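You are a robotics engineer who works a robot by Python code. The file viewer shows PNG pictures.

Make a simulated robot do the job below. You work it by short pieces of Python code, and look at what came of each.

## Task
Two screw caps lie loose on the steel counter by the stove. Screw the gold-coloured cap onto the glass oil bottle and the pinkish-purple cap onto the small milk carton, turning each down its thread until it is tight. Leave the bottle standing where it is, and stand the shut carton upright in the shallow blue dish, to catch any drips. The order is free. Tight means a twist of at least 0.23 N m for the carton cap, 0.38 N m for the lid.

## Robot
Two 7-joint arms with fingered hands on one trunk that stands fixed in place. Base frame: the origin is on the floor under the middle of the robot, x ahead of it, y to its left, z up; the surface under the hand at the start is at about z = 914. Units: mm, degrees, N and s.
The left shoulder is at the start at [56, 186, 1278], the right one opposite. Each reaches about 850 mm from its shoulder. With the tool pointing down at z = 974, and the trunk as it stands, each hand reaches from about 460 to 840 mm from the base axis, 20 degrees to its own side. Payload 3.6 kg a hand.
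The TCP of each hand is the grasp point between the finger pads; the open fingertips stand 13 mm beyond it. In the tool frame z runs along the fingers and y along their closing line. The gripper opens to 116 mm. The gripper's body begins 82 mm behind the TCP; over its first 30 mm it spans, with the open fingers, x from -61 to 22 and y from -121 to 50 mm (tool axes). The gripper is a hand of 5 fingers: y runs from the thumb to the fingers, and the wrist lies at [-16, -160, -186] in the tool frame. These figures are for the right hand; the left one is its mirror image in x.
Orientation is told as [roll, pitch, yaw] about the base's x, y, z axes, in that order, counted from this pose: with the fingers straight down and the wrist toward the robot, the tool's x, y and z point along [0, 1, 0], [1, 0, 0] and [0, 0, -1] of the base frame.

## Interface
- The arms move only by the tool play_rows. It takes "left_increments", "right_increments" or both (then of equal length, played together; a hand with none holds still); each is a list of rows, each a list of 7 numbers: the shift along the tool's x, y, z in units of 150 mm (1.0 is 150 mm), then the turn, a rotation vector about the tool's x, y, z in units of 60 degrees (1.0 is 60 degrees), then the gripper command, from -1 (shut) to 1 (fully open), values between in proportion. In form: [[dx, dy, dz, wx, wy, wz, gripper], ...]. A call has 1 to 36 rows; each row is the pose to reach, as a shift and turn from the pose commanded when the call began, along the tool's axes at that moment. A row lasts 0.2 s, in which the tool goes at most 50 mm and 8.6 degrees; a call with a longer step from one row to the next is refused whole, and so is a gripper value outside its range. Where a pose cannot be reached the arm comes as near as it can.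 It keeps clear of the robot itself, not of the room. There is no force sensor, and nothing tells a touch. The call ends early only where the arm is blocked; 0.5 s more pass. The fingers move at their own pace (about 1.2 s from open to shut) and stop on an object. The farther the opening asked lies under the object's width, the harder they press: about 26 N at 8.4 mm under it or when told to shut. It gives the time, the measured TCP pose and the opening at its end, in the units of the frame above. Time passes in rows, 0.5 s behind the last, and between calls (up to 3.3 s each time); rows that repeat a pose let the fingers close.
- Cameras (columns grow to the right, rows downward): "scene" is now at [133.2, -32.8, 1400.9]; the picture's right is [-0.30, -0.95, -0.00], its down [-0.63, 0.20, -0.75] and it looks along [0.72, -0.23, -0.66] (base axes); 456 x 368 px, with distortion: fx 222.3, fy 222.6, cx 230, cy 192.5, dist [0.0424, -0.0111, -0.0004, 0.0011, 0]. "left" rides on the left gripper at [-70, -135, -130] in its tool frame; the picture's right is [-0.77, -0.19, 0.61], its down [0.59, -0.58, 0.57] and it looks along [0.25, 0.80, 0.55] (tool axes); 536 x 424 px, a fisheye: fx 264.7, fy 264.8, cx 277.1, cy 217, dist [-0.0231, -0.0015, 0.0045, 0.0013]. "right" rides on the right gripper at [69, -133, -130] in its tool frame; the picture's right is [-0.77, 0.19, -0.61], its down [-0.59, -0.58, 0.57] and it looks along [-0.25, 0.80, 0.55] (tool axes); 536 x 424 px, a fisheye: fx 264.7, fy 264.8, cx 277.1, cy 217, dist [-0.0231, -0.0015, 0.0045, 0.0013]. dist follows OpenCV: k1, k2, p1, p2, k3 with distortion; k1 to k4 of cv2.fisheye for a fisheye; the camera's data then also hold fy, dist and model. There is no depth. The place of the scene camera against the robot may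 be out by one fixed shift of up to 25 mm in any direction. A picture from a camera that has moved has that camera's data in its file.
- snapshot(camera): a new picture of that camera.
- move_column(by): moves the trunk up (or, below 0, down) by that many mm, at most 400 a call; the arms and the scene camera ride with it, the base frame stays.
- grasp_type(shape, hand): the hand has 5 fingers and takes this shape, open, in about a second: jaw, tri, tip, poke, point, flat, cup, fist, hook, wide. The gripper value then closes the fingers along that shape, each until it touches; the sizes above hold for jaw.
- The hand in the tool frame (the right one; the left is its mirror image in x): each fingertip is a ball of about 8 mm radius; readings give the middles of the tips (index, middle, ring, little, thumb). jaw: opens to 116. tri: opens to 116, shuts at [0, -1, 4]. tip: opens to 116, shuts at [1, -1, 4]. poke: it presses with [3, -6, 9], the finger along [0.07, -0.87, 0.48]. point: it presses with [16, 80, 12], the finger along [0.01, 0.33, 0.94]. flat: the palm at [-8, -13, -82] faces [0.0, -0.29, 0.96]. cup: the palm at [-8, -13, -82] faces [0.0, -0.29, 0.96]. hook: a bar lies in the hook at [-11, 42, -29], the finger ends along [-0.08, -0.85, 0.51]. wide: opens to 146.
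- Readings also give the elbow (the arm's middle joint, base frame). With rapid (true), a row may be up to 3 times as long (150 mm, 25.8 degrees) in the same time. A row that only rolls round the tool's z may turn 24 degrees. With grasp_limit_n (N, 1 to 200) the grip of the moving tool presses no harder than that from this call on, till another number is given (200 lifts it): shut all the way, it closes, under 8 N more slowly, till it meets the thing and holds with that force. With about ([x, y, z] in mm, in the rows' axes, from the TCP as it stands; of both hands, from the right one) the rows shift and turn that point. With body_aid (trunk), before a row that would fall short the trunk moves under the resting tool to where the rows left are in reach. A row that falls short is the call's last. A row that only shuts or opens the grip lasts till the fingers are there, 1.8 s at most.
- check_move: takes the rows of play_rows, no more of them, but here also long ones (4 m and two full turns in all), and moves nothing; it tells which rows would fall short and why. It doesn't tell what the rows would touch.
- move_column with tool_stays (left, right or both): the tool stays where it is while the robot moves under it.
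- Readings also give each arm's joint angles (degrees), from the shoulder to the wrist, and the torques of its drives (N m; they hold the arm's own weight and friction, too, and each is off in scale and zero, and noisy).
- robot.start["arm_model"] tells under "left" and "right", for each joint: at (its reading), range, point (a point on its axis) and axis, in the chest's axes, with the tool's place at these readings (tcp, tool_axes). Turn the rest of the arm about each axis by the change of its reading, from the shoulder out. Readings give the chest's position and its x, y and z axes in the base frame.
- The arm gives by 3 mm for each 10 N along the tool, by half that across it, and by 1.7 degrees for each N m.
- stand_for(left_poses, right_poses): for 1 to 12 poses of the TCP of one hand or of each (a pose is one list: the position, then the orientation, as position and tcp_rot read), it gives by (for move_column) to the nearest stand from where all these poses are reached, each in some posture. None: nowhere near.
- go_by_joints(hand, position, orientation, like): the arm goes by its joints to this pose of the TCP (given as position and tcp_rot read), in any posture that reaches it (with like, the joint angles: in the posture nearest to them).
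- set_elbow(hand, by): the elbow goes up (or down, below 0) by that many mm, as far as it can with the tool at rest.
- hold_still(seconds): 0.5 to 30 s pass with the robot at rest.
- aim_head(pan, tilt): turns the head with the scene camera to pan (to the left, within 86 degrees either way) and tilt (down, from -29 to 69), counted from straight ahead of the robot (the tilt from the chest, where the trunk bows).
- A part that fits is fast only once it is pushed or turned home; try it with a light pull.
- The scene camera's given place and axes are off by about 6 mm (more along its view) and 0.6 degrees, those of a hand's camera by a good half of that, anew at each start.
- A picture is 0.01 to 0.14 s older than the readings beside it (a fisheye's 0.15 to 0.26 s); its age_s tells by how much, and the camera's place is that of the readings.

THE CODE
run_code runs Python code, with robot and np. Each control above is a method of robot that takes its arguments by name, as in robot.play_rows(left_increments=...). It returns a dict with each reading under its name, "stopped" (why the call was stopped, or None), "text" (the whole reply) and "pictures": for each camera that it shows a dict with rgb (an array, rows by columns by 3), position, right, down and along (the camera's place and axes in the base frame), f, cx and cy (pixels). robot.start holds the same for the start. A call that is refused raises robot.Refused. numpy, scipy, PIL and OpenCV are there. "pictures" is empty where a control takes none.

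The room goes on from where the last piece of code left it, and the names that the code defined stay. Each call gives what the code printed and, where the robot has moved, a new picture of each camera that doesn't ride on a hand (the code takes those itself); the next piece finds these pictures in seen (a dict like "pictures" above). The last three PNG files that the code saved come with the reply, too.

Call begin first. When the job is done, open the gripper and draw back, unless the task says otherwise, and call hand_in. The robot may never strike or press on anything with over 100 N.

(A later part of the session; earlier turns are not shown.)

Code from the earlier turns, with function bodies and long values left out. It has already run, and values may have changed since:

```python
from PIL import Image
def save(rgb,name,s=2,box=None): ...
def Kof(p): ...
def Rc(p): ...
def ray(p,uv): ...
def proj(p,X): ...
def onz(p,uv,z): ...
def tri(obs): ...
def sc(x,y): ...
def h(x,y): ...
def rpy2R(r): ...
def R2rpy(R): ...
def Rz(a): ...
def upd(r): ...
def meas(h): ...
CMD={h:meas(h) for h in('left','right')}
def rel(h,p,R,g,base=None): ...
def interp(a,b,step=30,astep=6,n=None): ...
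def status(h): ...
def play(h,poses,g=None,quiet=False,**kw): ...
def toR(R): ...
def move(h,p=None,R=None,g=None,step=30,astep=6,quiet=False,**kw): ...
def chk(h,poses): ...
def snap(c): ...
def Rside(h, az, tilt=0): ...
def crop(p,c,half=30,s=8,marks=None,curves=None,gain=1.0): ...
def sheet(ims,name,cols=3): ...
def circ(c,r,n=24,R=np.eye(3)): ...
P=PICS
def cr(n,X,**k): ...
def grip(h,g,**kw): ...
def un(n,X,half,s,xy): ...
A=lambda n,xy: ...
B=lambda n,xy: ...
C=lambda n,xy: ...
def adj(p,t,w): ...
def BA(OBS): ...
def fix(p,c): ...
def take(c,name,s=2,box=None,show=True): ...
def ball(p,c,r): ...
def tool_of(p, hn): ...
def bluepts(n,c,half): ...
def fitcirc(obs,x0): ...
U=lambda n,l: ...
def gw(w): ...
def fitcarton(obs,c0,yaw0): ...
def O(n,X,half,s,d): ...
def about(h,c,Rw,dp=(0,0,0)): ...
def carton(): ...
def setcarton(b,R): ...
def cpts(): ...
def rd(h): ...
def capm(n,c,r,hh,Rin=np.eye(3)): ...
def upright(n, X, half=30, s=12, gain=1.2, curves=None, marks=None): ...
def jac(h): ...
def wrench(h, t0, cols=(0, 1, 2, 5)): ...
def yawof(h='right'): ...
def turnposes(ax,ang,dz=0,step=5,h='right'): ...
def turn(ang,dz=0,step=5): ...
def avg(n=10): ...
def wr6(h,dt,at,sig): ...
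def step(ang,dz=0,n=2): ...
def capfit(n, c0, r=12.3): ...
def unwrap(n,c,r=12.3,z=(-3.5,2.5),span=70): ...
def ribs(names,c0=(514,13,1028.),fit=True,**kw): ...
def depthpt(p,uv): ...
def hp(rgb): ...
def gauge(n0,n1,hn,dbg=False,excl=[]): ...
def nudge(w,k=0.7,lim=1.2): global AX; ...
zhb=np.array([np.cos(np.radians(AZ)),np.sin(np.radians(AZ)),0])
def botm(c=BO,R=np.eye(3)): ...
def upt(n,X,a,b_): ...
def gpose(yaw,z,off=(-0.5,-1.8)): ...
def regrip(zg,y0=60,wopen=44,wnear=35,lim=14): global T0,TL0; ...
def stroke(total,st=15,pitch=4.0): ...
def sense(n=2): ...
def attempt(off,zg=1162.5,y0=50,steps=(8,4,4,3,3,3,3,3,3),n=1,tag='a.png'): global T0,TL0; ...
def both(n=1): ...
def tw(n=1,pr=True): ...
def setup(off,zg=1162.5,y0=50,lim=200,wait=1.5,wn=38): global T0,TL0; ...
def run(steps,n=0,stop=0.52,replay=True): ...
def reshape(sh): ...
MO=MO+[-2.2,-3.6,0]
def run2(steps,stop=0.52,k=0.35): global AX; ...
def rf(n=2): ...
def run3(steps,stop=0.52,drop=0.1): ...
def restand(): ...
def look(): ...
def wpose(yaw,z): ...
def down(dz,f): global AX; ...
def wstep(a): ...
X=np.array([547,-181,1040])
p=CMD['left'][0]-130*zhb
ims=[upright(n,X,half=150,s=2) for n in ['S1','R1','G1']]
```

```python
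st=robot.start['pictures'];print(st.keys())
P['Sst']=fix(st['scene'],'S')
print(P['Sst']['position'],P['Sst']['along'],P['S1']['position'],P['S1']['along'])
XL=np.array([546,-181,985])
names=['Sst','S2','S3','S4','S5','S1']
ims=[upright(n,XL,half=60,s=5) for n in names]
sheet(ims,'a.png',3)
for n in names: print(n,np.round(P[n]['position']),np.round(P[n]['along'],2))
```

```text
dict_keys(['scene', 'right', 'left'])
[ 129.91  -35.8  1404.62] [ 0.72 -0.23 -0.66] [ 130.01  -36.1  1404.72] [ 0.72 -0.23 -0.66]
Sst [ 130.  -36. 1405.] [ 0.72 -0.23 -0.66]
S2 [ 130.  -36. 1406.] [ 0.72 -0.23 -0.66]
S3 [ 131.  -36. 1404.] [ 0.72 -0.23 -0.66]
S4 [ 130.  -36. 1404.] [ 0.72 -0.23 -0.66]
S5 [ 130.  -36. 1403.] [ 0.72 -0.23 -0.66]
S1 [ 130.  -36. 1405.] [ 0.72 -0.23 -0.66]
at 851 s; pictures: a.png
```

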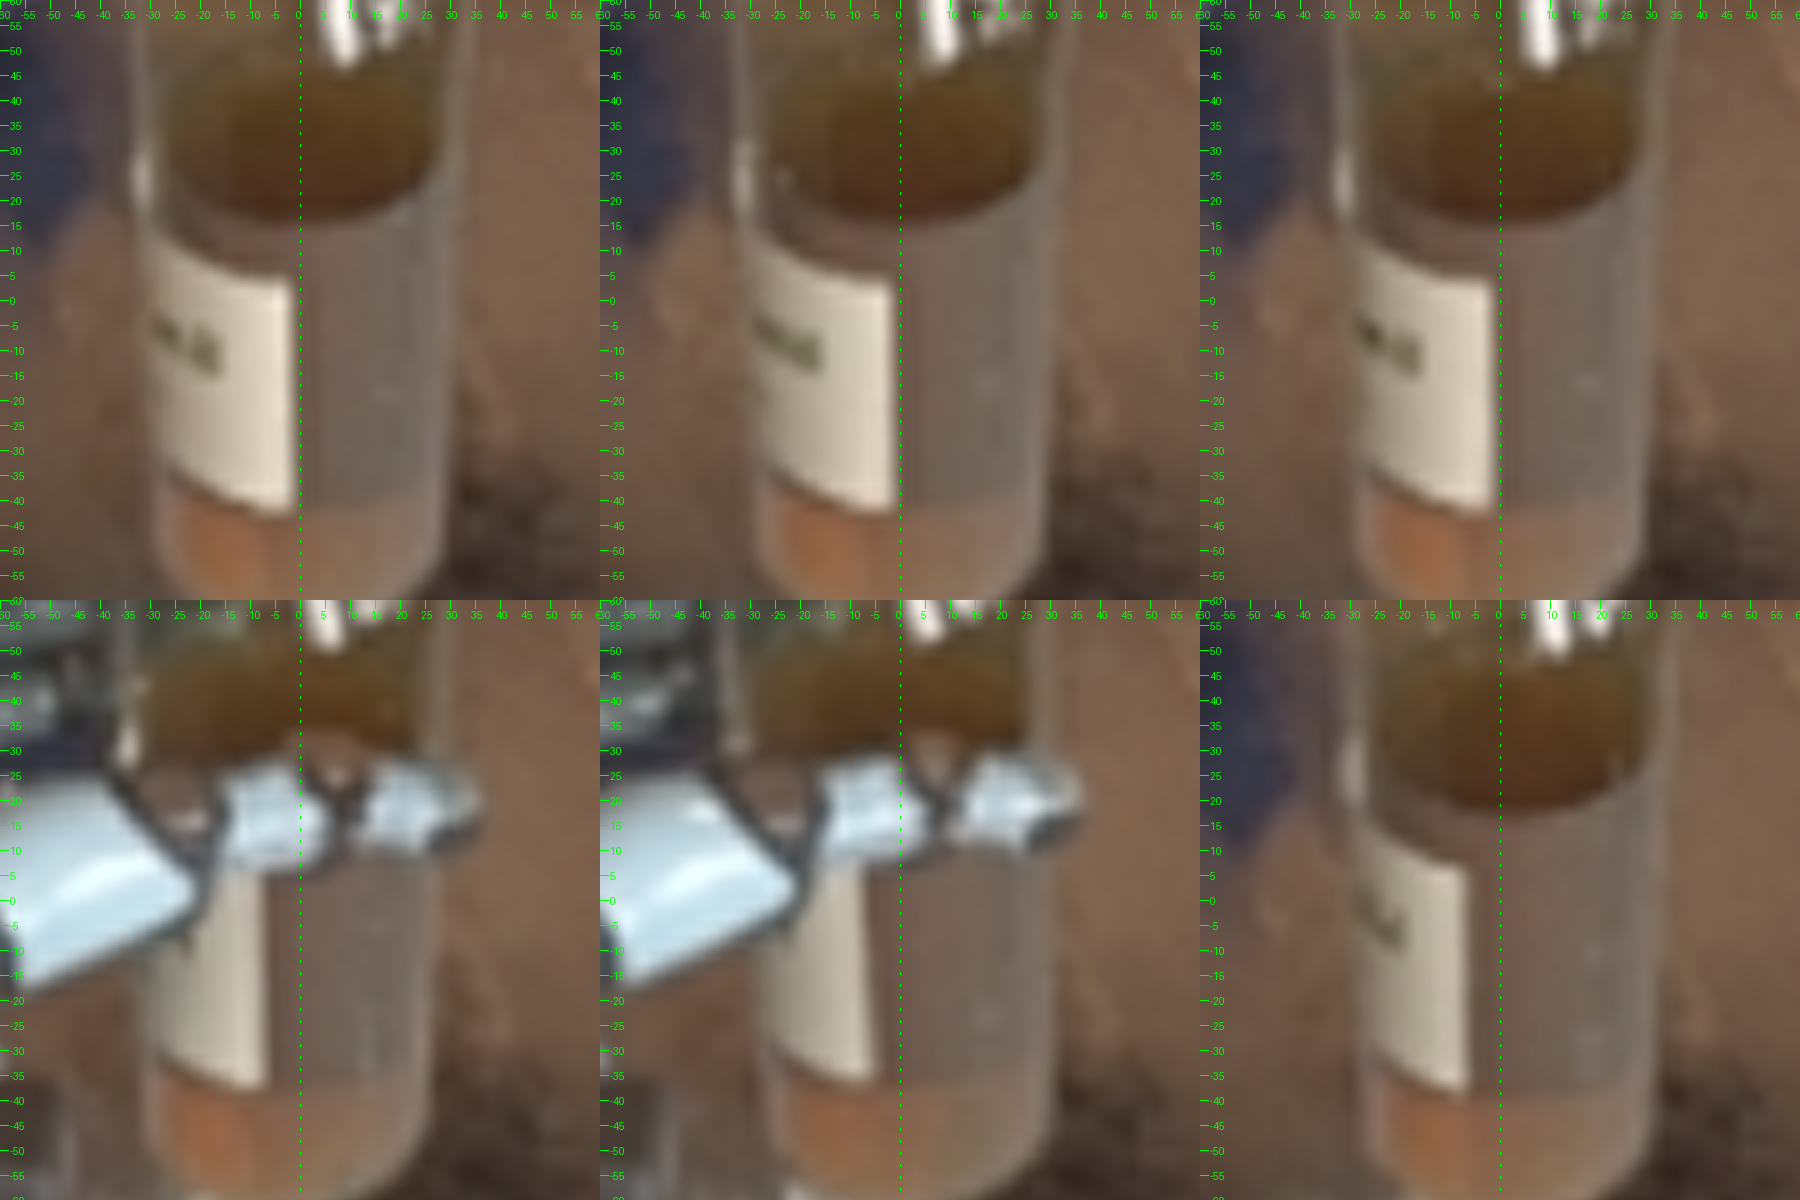

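```python
move('left',(480,60,1130),step=20,quiet=True);status('left')
print(chk('right',[((440,-330,1220),CMD['right'][1])]))
move('right',(440,-330,1220),step=20,quiet=True);status('right')
grip('left',1);grip('right',1,grasp_limit_n=200)
upd(robot.hold_still(seconds=2))
take('right','RZ',show=False);take('scene','SZ',show=False);take('left','LZ',show=False)
C=np.array([785,-97,985])
ims=[upright(n,X,half=150,s=2) for n in ['SZ','RZ','LZ']]+[upright(n,C,half=150,s=2) for n in ['SZ','RZ','LZ']]
sheet(ims,'a.png',3)
sheet([Image.fromarray(P[n]['rgb'].astype(np.uint8)).resize((912,736)) for n in ['Sst','SZ']],'b.png',2)
```

```text
left p [ 480.8   58.8 1130.5] rpy [-84.   -0.1  11.9] err [ 0.8 -1.2  0.5] [ 0.02 -0.1  -0.1 ] w 109.9 elb [ 100.5  411.7 1040.7] q [ 10.  48. -21. 137.   8. -34. 125.]
every row is in reach
right fingertips at the last pose, as now bent (base frame): [[469.0, -309.0, 1220.0], [475.0, -326.0, 1220.0], [417.0, -365.0, 1268.0], [418.0, -377.0, 1277.0], [406.0, -341.0, 1211.0]]
right p [ 439.1 -329.6 1220.6] rpy [-0.3 -7.2 20.2] err [-0.9  0.4  0.6] [-0.21 -0.29  0.16] w 55.3 elb [  -2.6 -484.5 1344.2] q [113. 125. -99. 125. 105. -41.   2.]
left w 115.8 [[-9.0, 65.5, 3.1], [9.9, 65.1, 4.9], [27.0, 67.4, -0.1], [44.1, 66.0, -19.8], [-0.1, -67.2, 4.3]] None
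right w 115.7 [[10.5, 66.3, 5.0], [-8.6, 65.8, 4.0], [-25.4, -27.0, -50.7], [-37.1, -29.1, -60.0], [0.6, -66.1, 4.2]] None
at 858 s; pictures: scene, a.png, b.png
```

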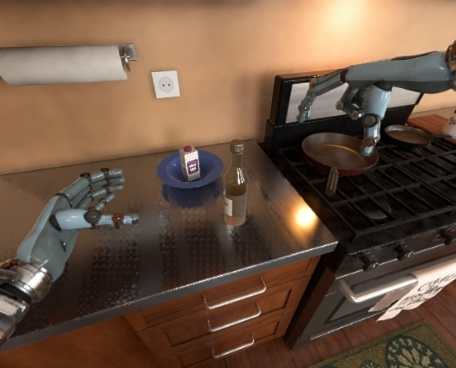

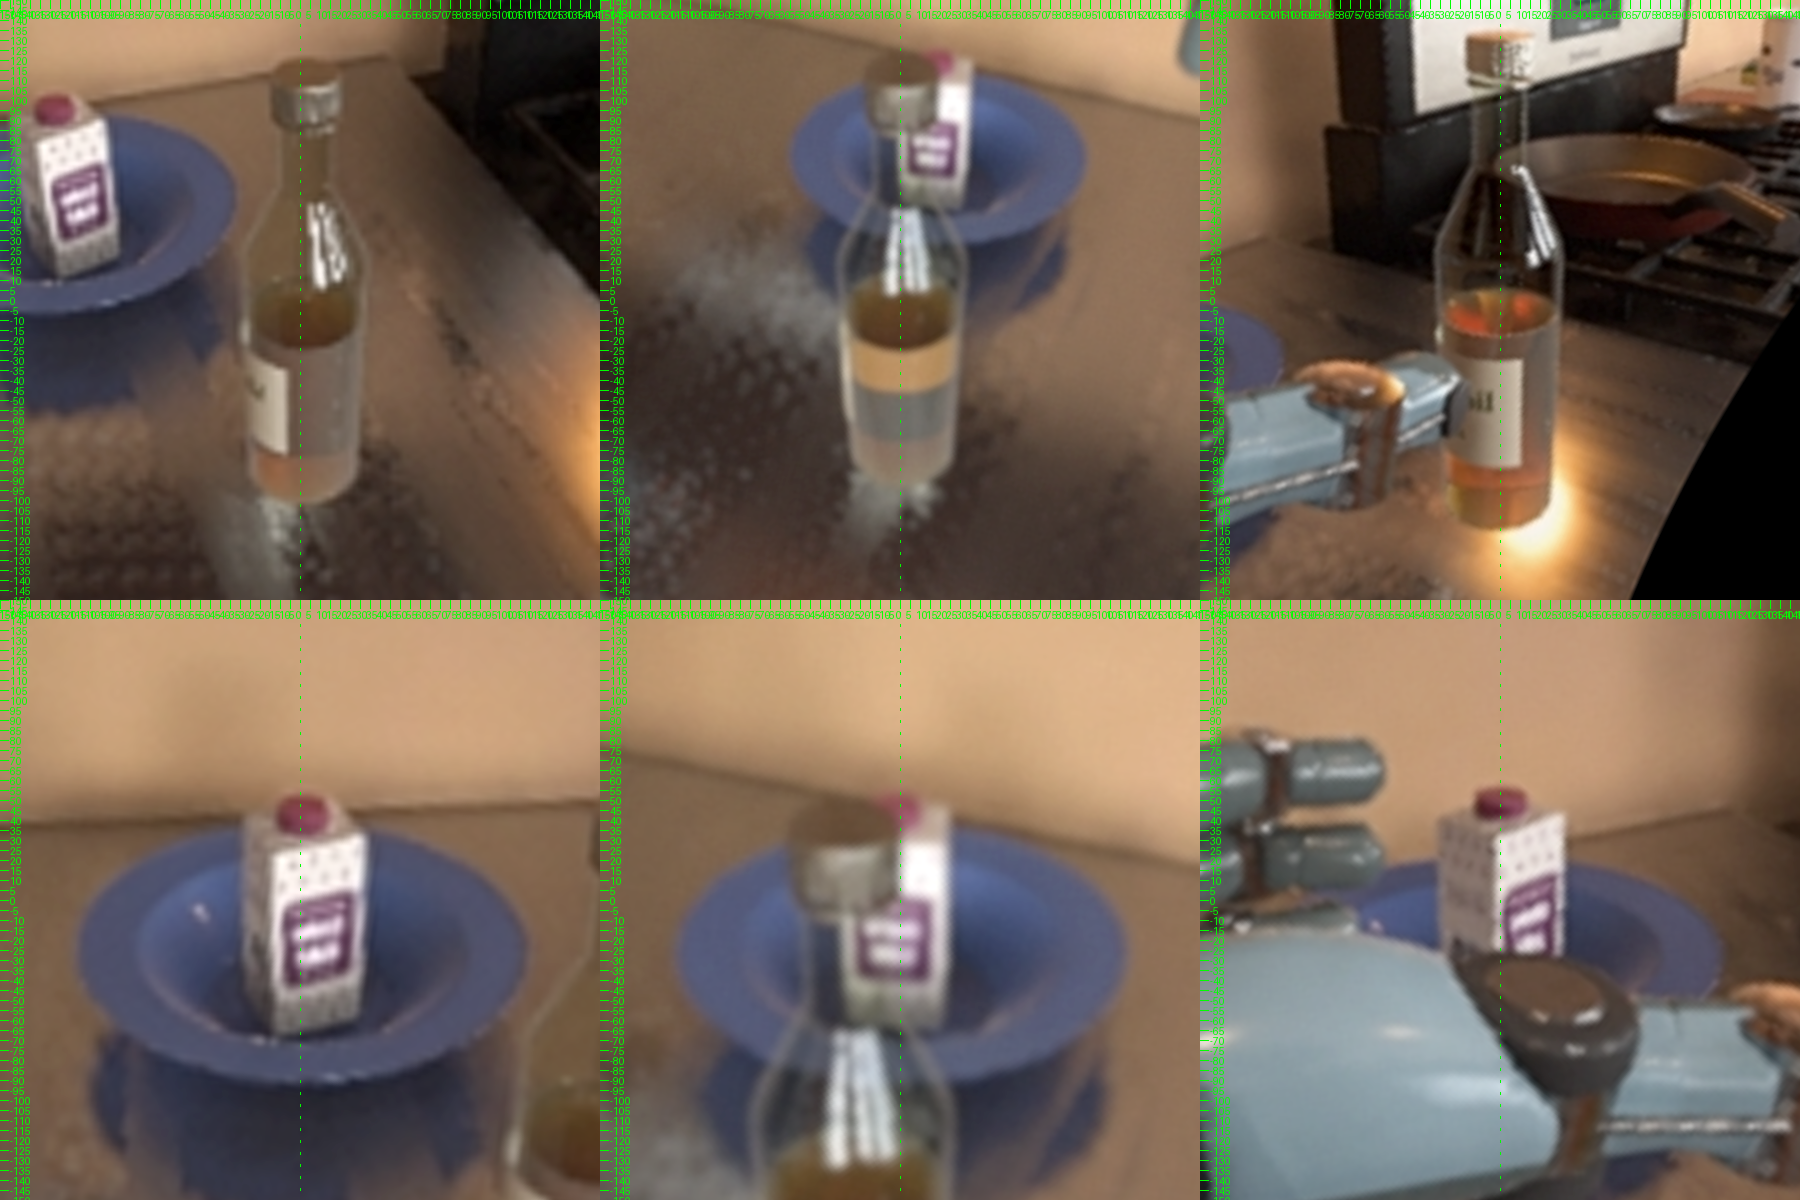

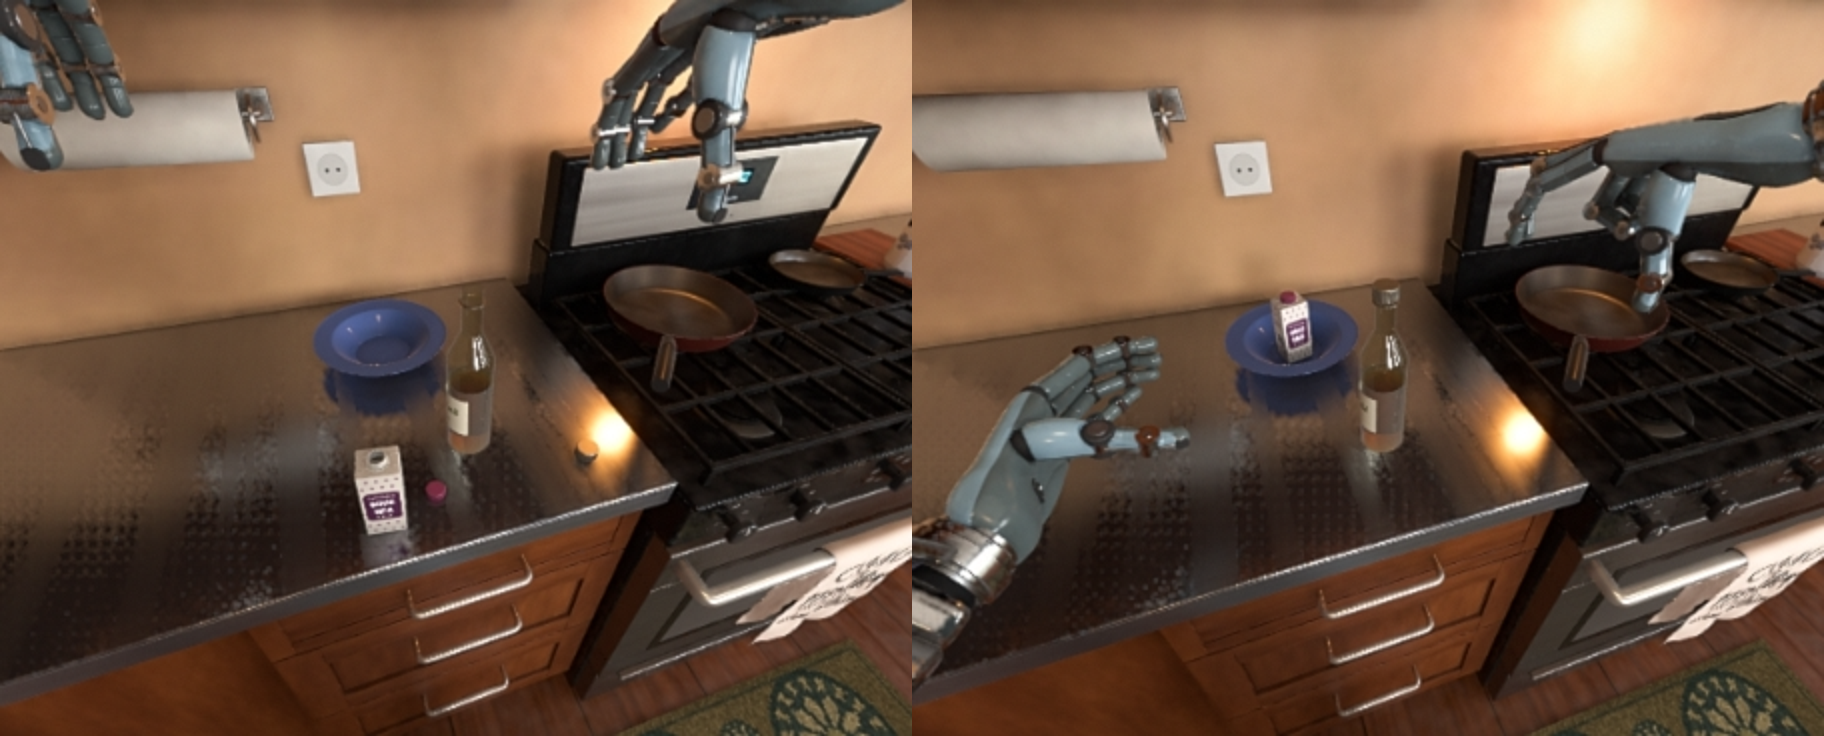

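Request:
hand_in()

```text
Handed in.
```

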